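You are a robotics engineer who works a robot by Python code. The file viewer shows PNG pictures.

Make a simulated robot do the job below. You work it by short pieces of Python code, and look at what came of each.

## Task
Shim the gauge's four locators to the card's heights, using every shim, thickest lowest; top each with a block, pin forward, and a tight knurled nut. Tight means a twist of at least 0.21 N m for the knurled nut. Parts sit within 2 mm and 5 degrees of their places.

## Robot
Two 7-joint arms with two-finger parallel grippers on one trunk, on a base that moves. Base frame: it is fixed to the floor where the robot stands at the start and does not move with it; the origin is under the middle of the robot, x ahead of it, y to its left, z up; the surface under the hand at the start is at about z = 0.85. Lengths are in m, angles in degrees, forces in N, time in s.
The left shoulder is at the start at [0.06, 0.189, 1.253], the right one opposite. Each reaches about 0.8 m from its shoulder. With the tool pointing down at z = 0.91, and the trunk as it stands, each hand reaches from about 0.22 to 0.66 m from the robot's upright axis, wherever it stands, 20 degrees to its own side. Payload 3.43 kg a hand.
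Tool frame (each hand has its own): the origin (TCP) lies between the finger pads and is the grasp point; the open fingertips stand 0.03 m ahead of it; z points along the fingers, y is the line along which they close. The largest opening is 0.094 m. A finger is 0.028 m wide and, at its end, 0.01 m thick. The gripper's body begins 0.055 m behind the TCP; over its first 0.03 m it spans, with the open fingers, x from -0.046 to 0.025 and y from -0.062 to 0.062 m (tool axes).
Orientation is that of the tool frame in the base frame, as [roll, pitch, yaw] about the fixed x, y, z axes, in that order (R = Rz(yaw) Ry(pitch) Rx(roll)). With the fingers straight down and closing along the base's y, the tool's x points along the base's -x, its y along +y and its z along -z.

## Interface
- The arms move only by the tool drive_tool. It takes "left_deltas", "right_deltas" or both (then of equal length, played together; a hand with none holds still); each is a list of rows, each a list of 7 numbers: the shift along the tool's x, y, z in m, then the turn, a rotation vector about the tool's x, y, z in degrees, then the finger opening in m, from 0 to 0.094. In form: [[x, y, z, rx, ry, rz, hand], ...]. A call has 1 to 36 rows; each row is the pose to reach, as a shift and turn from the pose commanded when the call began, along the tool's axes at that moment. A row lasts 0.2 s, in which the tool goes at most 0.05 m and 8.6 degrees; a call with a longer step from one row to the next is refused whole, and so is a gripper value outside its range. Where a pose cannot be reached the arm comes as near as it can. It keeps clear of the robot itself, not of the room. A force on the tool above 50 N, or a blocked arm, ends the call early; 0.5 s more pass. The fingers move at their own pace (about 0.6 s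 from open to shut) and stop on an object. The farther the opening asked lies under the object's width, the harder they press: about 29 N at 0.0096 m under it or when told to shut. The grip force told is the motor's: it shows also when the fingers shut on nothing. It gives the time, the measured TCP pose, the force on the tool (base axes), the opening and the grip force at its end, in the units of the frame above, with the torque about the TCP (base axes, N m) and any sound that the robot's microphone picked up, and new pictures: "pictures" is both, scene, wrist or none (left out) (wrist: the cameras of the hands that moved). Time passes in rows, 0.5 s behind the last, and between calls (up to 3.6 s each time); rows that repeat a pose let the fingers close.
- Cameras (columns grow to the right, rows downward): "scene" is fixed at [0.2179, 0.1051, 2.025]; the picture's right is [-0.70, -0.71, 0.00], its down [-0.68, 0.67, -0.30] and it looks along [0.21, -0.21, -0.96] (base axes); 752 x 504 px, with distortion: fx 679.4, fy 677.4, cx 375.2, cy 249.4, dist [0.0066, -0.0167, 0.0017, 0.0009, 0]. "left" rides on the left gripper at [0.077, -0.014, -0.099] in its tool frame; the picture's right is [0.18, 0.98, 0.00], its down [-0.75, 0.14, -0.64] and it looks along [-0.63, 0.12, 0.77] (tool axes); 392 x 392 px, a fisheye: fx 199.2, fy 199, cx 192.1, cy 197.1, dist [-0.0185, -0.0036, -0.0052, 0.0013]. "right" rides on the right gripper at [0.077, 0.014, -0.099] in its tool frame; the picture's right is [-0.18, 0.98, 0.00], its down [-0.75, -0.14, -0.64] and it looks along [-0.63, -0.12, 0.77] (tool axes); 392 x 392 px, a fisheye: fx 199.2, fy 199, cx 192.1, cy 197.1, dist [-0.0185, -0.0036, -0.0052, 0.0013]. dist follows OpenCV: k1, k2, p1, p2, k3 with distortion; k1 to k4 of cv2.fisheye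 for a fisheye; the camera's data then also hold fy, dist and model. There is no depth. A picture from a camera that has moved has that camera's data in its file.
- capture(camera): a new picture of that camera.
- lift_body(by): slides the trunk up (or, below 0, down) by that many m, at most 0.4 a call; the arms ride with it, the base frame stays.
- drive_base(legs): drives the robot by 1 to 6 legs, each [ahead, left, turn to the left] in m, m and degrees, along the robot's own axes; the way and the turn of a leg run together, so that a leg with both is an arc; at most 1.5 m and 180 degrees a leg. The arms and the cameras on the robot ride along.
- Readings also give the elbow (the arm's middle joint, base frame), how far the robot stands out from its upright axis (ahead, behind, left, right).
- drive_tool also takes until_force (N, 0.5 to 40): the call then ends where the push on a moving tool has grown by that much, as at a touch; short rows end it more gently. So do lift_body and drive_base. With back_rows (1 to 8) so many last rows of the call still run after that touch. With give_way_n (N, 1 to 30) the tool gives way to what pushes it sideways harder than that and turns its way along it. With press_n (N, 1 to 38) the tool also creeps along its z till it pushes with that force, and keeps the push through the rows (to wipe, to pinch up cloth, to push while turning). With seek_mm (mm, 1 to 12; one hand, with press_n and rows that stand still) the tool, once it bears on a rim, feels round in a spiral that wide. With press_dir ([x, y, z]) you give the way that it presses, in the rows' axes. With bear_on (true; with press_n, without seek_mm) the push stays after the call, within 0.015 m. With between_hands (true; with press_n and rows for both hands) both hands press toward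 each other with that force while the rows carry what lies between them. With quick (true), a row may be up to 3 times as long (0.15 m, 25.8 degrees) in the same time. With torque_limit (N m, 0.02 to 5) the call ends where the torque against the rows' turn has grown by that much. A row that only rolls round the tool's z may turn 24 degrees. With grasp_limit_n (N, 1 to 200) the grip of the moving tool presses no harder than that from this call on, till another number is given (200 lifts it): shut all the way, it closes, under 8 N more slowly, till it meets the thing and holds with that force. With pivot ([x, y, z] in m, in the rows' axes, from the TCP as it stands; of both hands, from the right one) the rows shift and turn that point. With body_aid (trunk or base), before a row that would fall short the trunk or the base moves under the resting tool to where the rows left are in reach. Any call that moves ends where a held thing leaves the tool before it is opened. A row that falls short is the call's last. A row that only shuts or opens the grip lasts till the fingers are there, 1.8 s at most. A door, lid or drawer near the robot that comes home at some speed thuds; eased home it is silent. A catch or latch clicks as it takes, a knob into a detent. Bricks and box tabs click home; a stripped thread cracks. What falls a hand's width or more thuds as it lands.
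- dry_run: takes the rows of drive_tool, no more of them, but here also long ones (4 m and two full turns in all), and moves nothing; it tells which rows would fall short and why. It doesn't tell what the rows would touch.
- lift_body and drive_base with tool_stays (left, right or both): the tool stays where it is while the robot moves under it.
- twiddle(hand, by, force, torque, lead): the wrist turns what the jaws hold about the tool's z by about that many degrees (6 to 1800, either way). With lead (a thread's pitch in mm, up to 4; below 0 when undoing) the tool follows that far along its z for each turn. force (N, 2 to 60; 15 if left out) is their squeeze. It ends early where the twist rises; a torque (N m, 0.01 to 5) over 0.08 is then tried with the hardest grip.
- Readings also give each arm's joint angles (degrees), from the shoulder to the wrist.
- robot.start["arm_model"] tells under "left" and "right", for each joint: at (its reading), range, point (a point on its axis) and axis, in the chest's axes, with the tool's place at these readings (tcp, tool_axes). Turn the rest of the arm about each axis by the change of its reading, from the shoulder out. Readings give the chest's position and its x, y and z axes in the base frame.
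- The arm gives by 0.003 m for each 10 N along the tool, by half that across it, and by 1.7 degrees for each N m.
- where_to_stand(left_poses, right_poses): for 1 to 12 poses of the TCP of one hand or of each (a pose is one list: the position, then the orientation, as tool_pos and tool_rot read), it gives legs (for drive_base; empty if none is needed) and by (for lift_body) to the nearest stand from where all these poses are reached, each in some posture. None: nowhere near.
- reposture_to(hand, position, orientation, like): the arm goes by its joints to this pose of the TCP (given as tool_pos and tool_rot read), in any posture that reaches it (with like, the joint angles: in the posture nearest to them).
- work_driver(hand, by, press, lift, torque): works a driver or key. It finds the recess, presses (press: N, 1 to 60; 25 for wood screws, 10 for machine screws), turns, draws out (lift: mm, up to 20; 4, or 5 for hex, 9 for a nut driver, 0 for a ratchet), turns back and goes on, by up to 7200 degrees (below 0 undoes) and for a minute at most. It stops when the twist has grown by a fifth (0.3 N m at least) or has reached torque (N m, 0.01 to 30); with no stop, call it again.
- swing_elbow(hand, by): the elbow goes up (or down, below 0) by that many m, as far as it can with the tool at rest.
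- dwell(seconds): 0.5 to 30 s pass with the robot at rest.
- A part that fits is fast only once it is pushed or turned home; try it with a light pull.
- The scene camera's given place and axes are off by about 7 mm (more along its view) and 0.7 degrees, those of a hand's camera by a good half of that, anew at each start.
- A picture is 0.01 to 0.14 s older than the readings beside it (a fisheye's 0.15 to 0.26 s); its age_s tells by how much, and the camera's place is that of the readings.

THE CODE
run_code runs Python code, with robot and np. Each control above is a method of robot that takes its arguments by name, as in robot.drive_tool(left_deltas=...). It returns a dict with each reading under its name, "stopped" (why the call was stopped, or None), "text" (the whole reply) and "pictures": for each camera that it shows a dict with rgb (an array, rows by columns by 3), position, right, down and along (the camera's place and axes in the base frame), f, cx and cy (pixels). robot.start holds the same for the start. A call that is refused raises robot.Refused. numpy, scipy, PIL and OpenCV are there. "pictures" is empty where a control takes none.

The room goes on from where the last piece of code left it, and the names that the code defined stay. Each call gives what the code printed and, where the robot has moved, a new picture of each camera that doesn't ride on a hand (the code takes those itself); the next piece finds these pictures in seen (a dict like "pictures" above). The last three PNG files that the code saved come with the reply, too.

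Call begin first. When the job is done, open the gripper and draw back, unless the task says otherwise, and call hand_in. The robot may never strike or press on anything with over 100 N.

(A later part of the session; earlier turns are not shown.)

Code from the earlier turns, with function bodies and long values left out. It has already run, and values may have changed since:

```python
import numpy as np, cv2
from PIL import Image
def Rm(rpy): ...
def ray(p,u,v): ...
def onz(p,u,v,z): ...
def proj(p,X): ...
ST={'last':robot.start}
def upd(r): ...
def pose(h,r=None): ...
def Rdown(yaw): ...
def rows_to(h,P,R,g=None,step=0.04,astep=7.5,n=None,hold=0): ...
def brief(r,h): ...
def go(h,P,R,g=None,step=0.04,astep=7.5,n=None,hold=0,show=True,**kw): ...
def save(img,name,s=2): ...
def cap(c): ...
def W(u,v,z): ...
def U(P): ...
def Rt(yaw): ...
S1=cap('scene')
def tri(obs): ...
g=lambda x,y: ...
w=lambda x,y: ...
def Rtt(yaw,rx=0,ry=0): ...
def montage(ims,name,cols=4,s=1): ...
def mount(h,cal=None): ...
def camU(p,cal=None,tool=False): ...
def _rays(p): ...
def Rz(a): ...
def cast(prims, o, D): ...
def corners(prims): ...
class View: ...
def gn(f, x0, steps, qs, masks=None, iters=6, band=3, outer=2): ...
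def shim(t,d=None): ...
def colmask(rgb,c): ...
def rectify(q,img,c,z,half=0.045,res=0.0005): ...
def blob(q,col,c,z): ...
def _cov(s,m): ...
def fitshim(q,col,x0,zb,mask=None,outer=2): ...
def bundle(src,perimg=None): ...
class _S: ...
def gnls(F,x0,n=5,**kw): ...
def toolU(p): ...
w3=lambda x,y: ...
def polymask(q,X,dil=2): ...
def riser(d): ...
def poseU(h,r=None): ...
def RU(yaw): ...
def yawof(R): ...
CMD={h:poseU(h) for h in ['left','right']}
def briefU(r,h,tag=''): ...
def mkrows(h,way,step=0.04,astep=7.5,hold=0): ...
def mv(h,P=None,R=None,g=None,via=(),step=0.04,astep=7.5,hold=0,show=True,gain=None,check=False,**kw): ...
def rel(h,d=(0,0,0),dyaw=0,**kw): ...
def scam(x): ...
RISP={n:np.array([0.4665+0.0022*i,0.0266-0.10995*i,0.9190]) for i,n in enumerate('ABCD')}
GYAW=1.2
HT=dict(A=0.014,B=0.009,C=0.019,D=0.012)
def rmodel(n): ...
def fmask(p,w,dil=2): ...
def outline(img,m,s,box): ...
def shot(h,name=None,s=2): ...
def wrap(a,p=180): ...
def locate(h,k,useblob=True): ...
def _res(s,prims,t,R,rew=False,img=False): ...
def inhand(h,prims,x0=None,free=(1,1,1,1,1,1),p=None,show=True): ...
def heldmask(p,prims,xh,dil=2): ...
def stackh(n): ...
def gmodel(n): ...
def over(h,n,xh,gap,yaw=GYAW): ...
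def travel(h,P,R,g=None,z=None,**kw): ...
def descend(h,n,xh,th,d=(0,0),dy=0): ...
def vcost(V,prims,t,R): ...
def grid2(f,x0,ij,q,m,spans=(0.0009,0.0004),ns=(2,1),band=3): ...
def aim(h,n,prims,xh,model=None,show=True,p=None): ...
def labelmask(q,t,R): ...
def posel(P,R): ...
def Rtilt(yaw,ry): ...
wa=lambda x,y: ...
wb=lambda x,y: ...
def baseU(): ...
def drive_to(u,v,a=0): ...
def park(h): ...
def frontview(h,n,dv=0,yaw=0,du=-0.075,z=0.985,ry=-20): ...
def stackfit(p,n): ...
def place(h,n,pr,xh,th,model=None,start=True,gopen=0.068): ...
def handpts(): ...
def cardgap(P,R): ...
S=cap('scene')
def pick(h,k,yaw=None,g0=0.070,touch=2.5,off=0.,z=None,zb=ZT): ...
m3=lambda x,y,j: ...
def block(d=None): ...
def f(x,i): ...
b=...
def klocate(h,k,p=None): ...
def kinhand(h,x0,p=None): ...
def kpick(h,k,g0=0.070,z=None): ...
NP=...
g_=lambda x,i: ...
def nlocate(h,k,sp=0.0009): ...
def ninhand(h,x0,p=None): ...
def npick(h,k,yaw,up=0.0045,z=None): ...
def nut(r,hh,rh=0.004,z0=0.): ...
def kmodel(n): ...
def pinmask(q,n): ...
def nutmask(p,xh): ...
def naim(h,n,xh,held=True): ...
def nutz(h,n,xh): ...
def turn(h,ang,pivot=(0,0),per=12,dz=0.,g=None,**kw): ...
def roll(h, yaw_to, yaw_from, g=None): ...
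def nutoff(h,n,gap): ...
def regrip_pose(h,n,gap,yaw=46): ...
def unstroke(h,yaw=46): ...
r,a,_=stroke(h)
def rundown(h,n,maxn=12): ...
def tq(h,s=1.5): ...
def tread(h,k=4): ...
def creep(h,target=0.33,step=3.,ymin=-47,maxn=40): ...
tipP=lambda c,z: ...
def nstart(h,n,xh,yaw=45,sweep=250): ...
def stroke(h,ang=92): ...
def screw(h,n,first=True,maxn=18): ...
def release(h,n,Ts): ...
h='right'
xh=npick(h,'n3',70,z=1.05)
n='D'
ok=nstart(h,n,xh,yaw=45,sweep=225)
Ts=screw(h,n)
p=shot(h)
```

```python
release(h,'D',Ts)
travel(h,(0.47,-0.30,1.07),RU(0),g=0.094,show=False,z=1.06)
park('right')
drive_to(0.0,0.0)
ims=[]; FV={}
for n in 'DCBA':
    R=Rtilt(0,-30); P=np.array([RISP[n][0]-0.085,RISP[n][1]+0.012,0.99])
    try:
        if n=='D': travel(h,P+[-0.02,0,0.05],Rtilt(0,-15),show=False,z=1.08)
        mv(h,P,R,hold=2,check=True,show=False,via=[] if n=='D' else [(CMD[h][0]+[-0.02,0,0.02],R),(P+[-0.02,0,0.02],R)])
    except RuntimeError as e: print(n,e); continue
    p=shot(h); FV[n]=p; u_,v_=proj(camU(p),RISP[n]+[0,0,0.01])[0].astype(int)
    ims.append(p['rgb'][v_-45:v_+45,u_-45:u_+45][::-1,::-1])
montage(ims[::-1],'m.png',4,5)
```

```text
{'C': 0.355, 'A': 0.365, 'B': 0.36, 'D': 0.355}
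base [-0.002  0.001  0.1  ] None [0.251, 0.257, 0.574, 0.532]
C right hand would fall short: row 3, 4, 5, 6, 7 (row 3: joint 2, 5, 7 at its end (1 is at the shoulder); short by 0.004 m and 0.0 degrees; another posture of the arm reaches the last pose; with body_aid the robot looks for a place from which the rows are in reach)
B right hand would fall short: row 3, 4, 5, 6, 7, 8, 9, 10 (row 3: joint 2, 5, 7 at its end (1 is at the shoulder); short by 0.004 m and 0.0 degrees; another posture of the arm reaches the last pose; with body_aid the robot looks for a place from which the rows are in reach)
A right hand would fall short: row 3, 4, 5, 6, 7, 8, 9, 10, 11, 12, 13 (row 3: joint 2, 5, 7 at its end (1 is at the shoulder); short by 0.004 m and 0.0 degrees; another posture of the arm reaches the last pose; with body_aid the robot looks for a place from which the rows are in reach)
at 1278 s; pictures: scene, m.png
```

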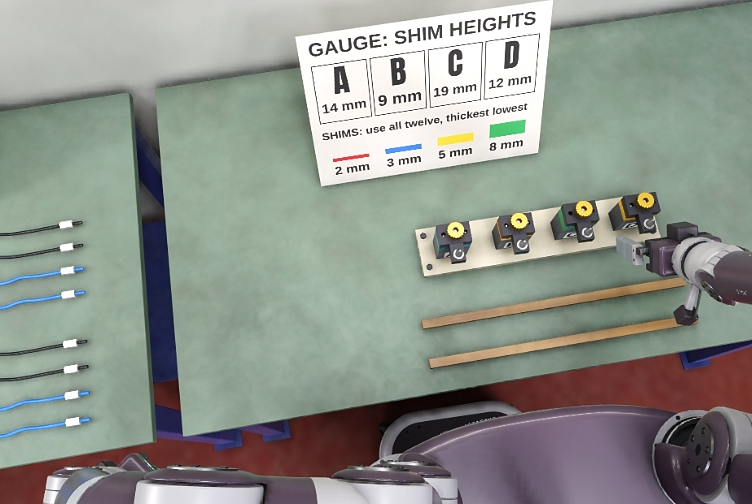

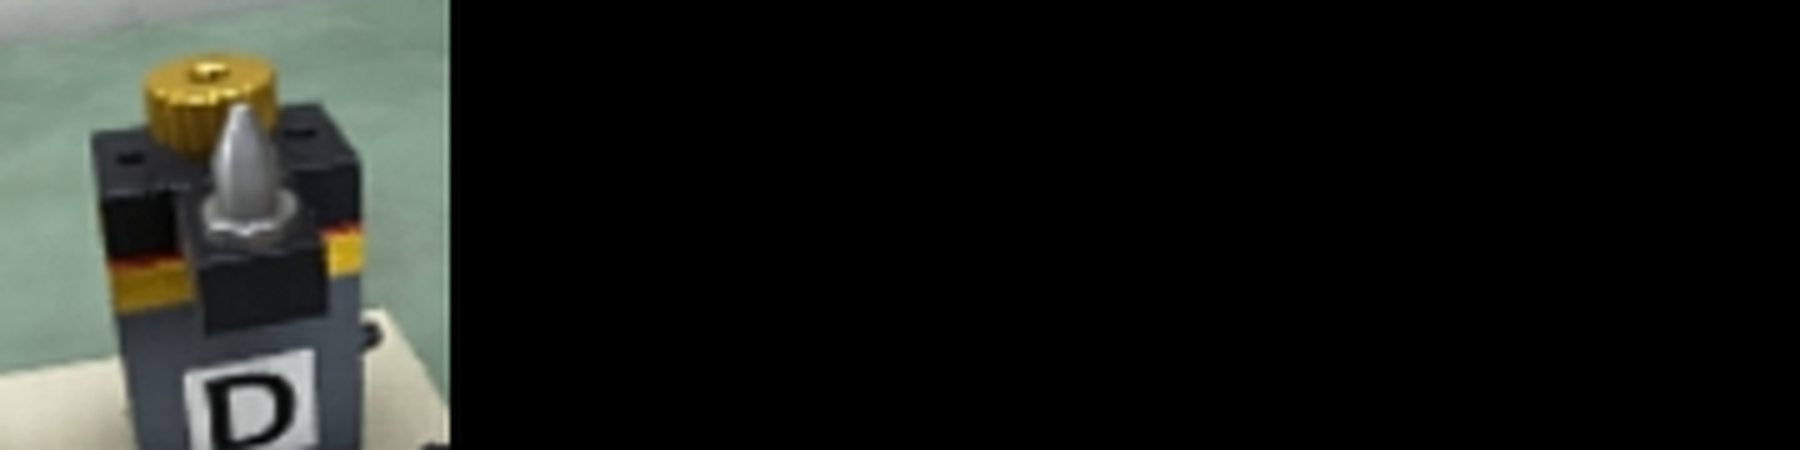

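```python
drive_to(-0.055,0.0)
for i,n in enumerate('CBA'):
    drive_to(-0.055,0.11*(i+1)); upd(robot.dwell(seconds=0.6))
    p=shot(h); FV[n]=p
ims=[]
for n in 'ABCD':
    p=FV[n]; u_,v_=proj(camU(p),RISP[n]+[0,0,0.008])[0].astype(int); s_=45 if n=='D' else 36
    ims.append(np.array(Image.fromarray(p['rgb'][v_-s_:v_+s_,u_-s_:u_+s_][::-1,::-1].copy()).resize((470,470),Image.LANCZOS)))
montage(ims,'m.png',4,1)
drive_to(-0.055,0.0)
```

```text
base [-0.057 -0.005 -0.1  ] None [0.418, 0.258, 0.575, 0.35]
base [-0.054  0.112 -0.2  ] None [0.418, 0.257, 0.575, 0.35]
base [-0.055  0.221 -0.3  ] None [0.418, 0.256, 0.574, 0.35]
base [-0.054  0.333  0.   ] None [0.418, 0.256, 0.575, 0.35]
base [-0.053 -0.001 -0.4  ] None [0.418, 0.255, 0.574, 0.35]
at 1290 s; pictures: scene, m.png
```

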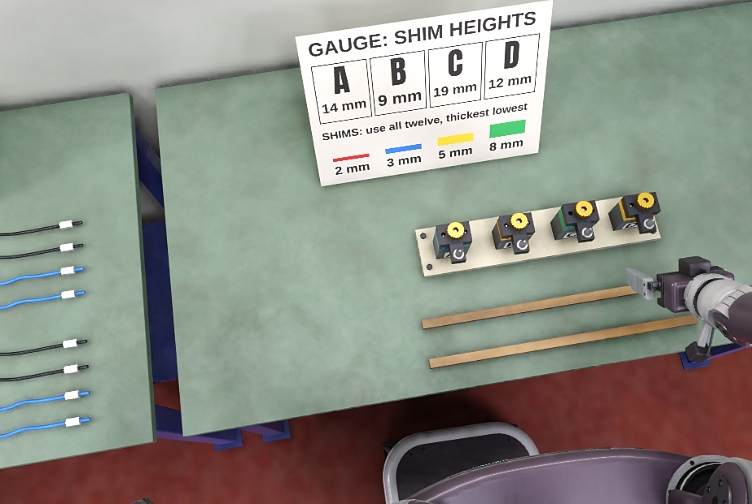

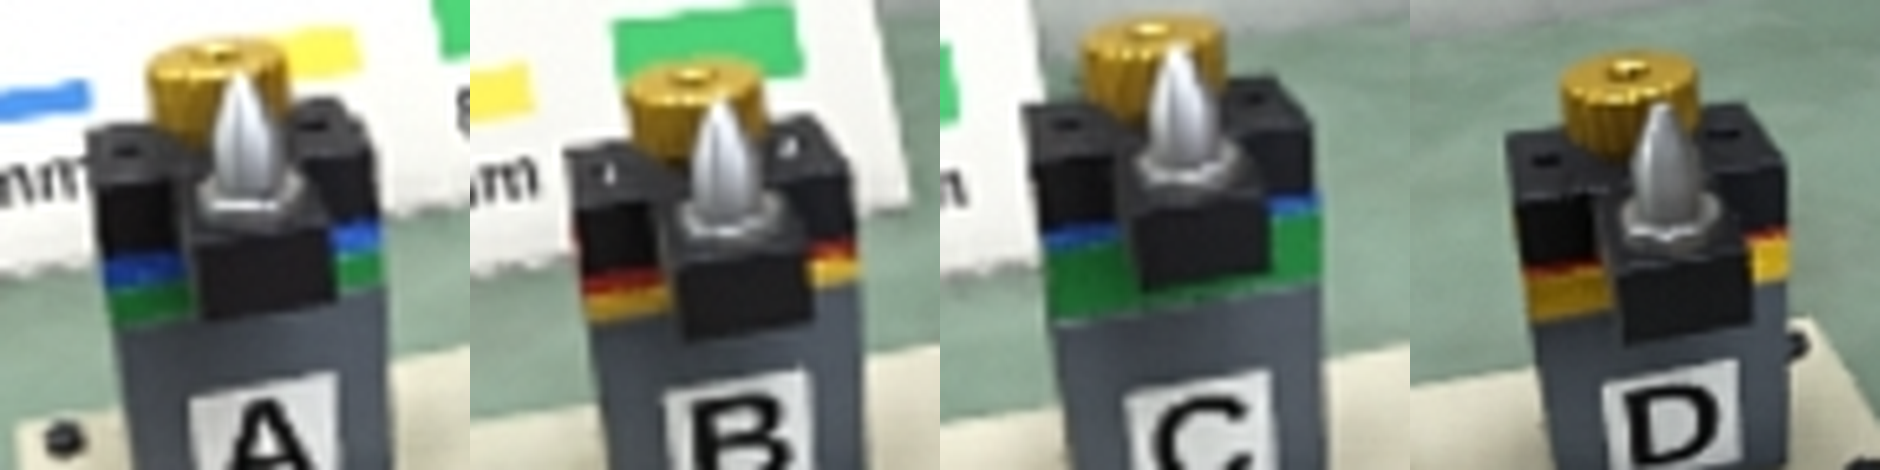

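```python
for n in 'ABCD':
    p=FV[n]; q=camU(p); t0=RISP[n]
    m=fmask(p,p['w'])|pinmask(q,n)|polymask(q,np.array([[-0.018,a,b] for a,b in [(-.017,-.012),(.017,-.012),(.017,-.05),(-.017,-.05)]])@Rz(GYAW).T+t0,1)
    def f(x,i):
        P=kmodel(n)[:3]; P[2]=('box',P[2][1],(*P[2][2][:2],x[3]),[]); z=x[3]
        for B in block()[:2]: P.append(('box',(*B[1][:2],z),(*B[2][:2],z+0.016),B[3]))
        zn=z+0.016+x[4]; P+=[('cyl',0,0,zn+0.0045,zn+0.016,0.014,0.014,3),('cyl',0,0,zn,zn+0.0045,0.009,0.009,1)]
        return P,x[:3],Rz(GYAW)
    x,V=grid2(f,[*t0,HT[n],0],(1,2),q,m); x,V=grid2(f,x,(3,4),q,m,spans=(0.0006,0.0003)); x,V=grid2(f,x,(2,3),q,m,spans=(0.0004,),ns=(1,))
    print(n,'card',HT[n]*1e3,'measured stack %.1f mm, nut gap %.1f mm'%(x[3]*1e3,x[4]*1e3))
mv('right',CMD['right'][0]+[0.0,-0.06,0.08],Rtilt(-10,-15),g=0.094,check=True,show=False)
park('right'); mv('left',g=0.094,hold=2); briefU(ST['last'],'right')
S=cap('scene')
a=cv2.cvtColor(S1['rgb'][0:180,290:560],cv2.COLOR_RGB2GRAY).astype(np.float32); b=cv2.cvtColor(S['rgb'][0:180,290:560],cv2.COLOR_RGB2GRAY).astype(np.float32)
print('card shift px',cv2.phaseCorrelate(a,b))
save(S['rgb'][150:400,380:730],'gauge.png',3)
```

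```text
A card 14.0 measured stack 12.9 mm, nut gap 0.6 mm
B card 9.0 measured stack 8.0 mm, nut gap 0.8 mm
C card 19.0 measured stack 18.7 mm, nut gap 0.9 mm
D card 12.0 measured stack 11.7 mm, nut gap 0.2 mm
Traceback (most recent call last):
  File "code87", line 12, in <module>
    mv('right',CMD['right'][0]+[0.0,-0.06,0.08],Rtilt(-10,-15),g=0.094,check=True,show=False)
    ~~^^^^^^^^^^^^^^^^^^^^^^^^^^^^^^^^^^^^^^^^^^^^^^^^^^^^^^^^^^^^^^^^^^^^^^^^^^^^^^^^^^^^^^^
  File "code19", line 31, in mv
    if 'every row is in reach' not in t: raise RuntimeError(t)
                                         ^^^^^^^^^^^^^^^^^^^^^
RuntimeError: right hand would fall short: row 3 (row 3: the arm can't take that pose from this posture; short by 0.006 m and 1.0 degrees; another posture of the arm reaches the last pose; with body_aid the robot looks for a place from which the rows are in reach)
at 1290 s; pictures: scene
```

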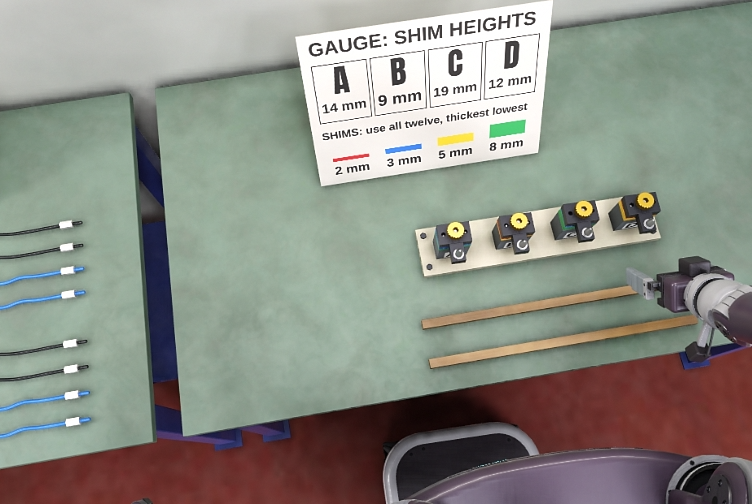

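```python
mv('left',g=0.094,hold=2)
r=upd(robot.lift_body(by=0.08)); print(r['stopped'])
drive_to(-0.12,0.0)
briefU(ST['last'],'right'); briefU(ST['last'],'left')
S=cap('scene')
a=cv2.cvtColor(S1['rgb'][0:170,290:560],cv2.COLOR_RGB2GRAY).astype(np.float32); b=cv2.cvtColor(S['rgb'][0:170,290:560],cv2.COLOR_RGB2GRAY).astype(np.float32)
print('card shift px',cv2.phaseCorrelate(a,b))
save(S['rgb'][150:400,380:730],'gauge.png',3)
```

```text
l t=1291.5 P=[  68.9  516.5 1099.3] yaw=39.7 tilt=[ 0.1 -0.1] F=[-0.1 -0.5  0.3] T=[-0.05  0.   -0.03] w=0.0943 gf=0.0 stop=None
None
base [-0.122 -0.001 -0.4  ] None [0.417, 0.244, 0.578, 0.35]
r t=1294.7 P=[ 264.1 -292.6 1071.2] yaw=-0.2 tilt=[28.7 -0.1] F=[0.4 1.  0.1] T=[-0.04  0.03 -0.02] w=0.0937 gf=0.2 stop=None
l t=1294.7 P=[1.0000e+00 5.1710e+02 1.1803e+03] yaw=39.8 tilt=[ 0.1 -0.2] F=[-0.5  0.5  0.8] T=[-0.01 -0.04  0.02] w=0.0943 gf=0.1 stop=None
card shift px ((-0.002742198575049315, 0.009250351719117589), 0.9933527414298352)
at 1295 s; pictures: scene, gauge.png
```

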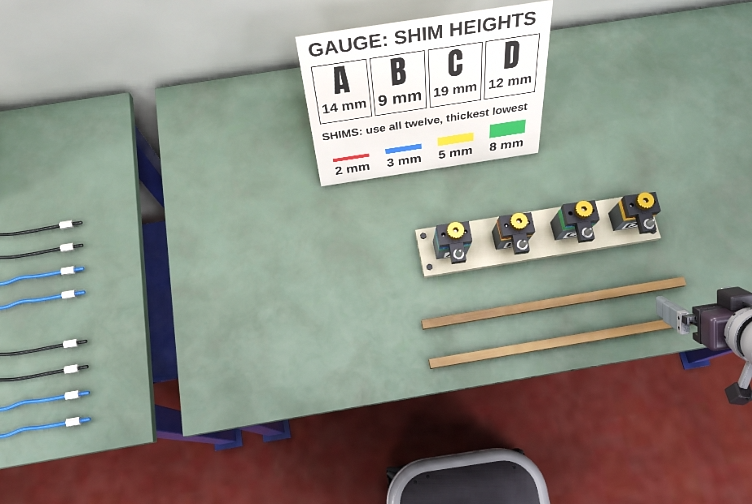

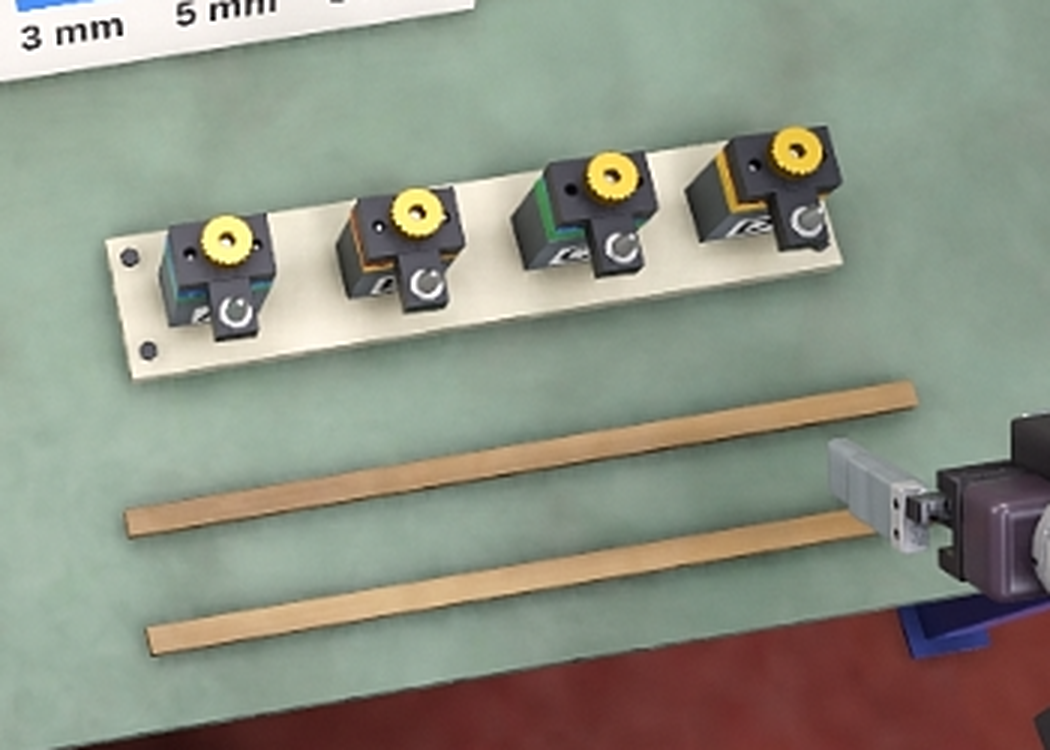

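Request:
hand_in()

```text
Handed in.
```

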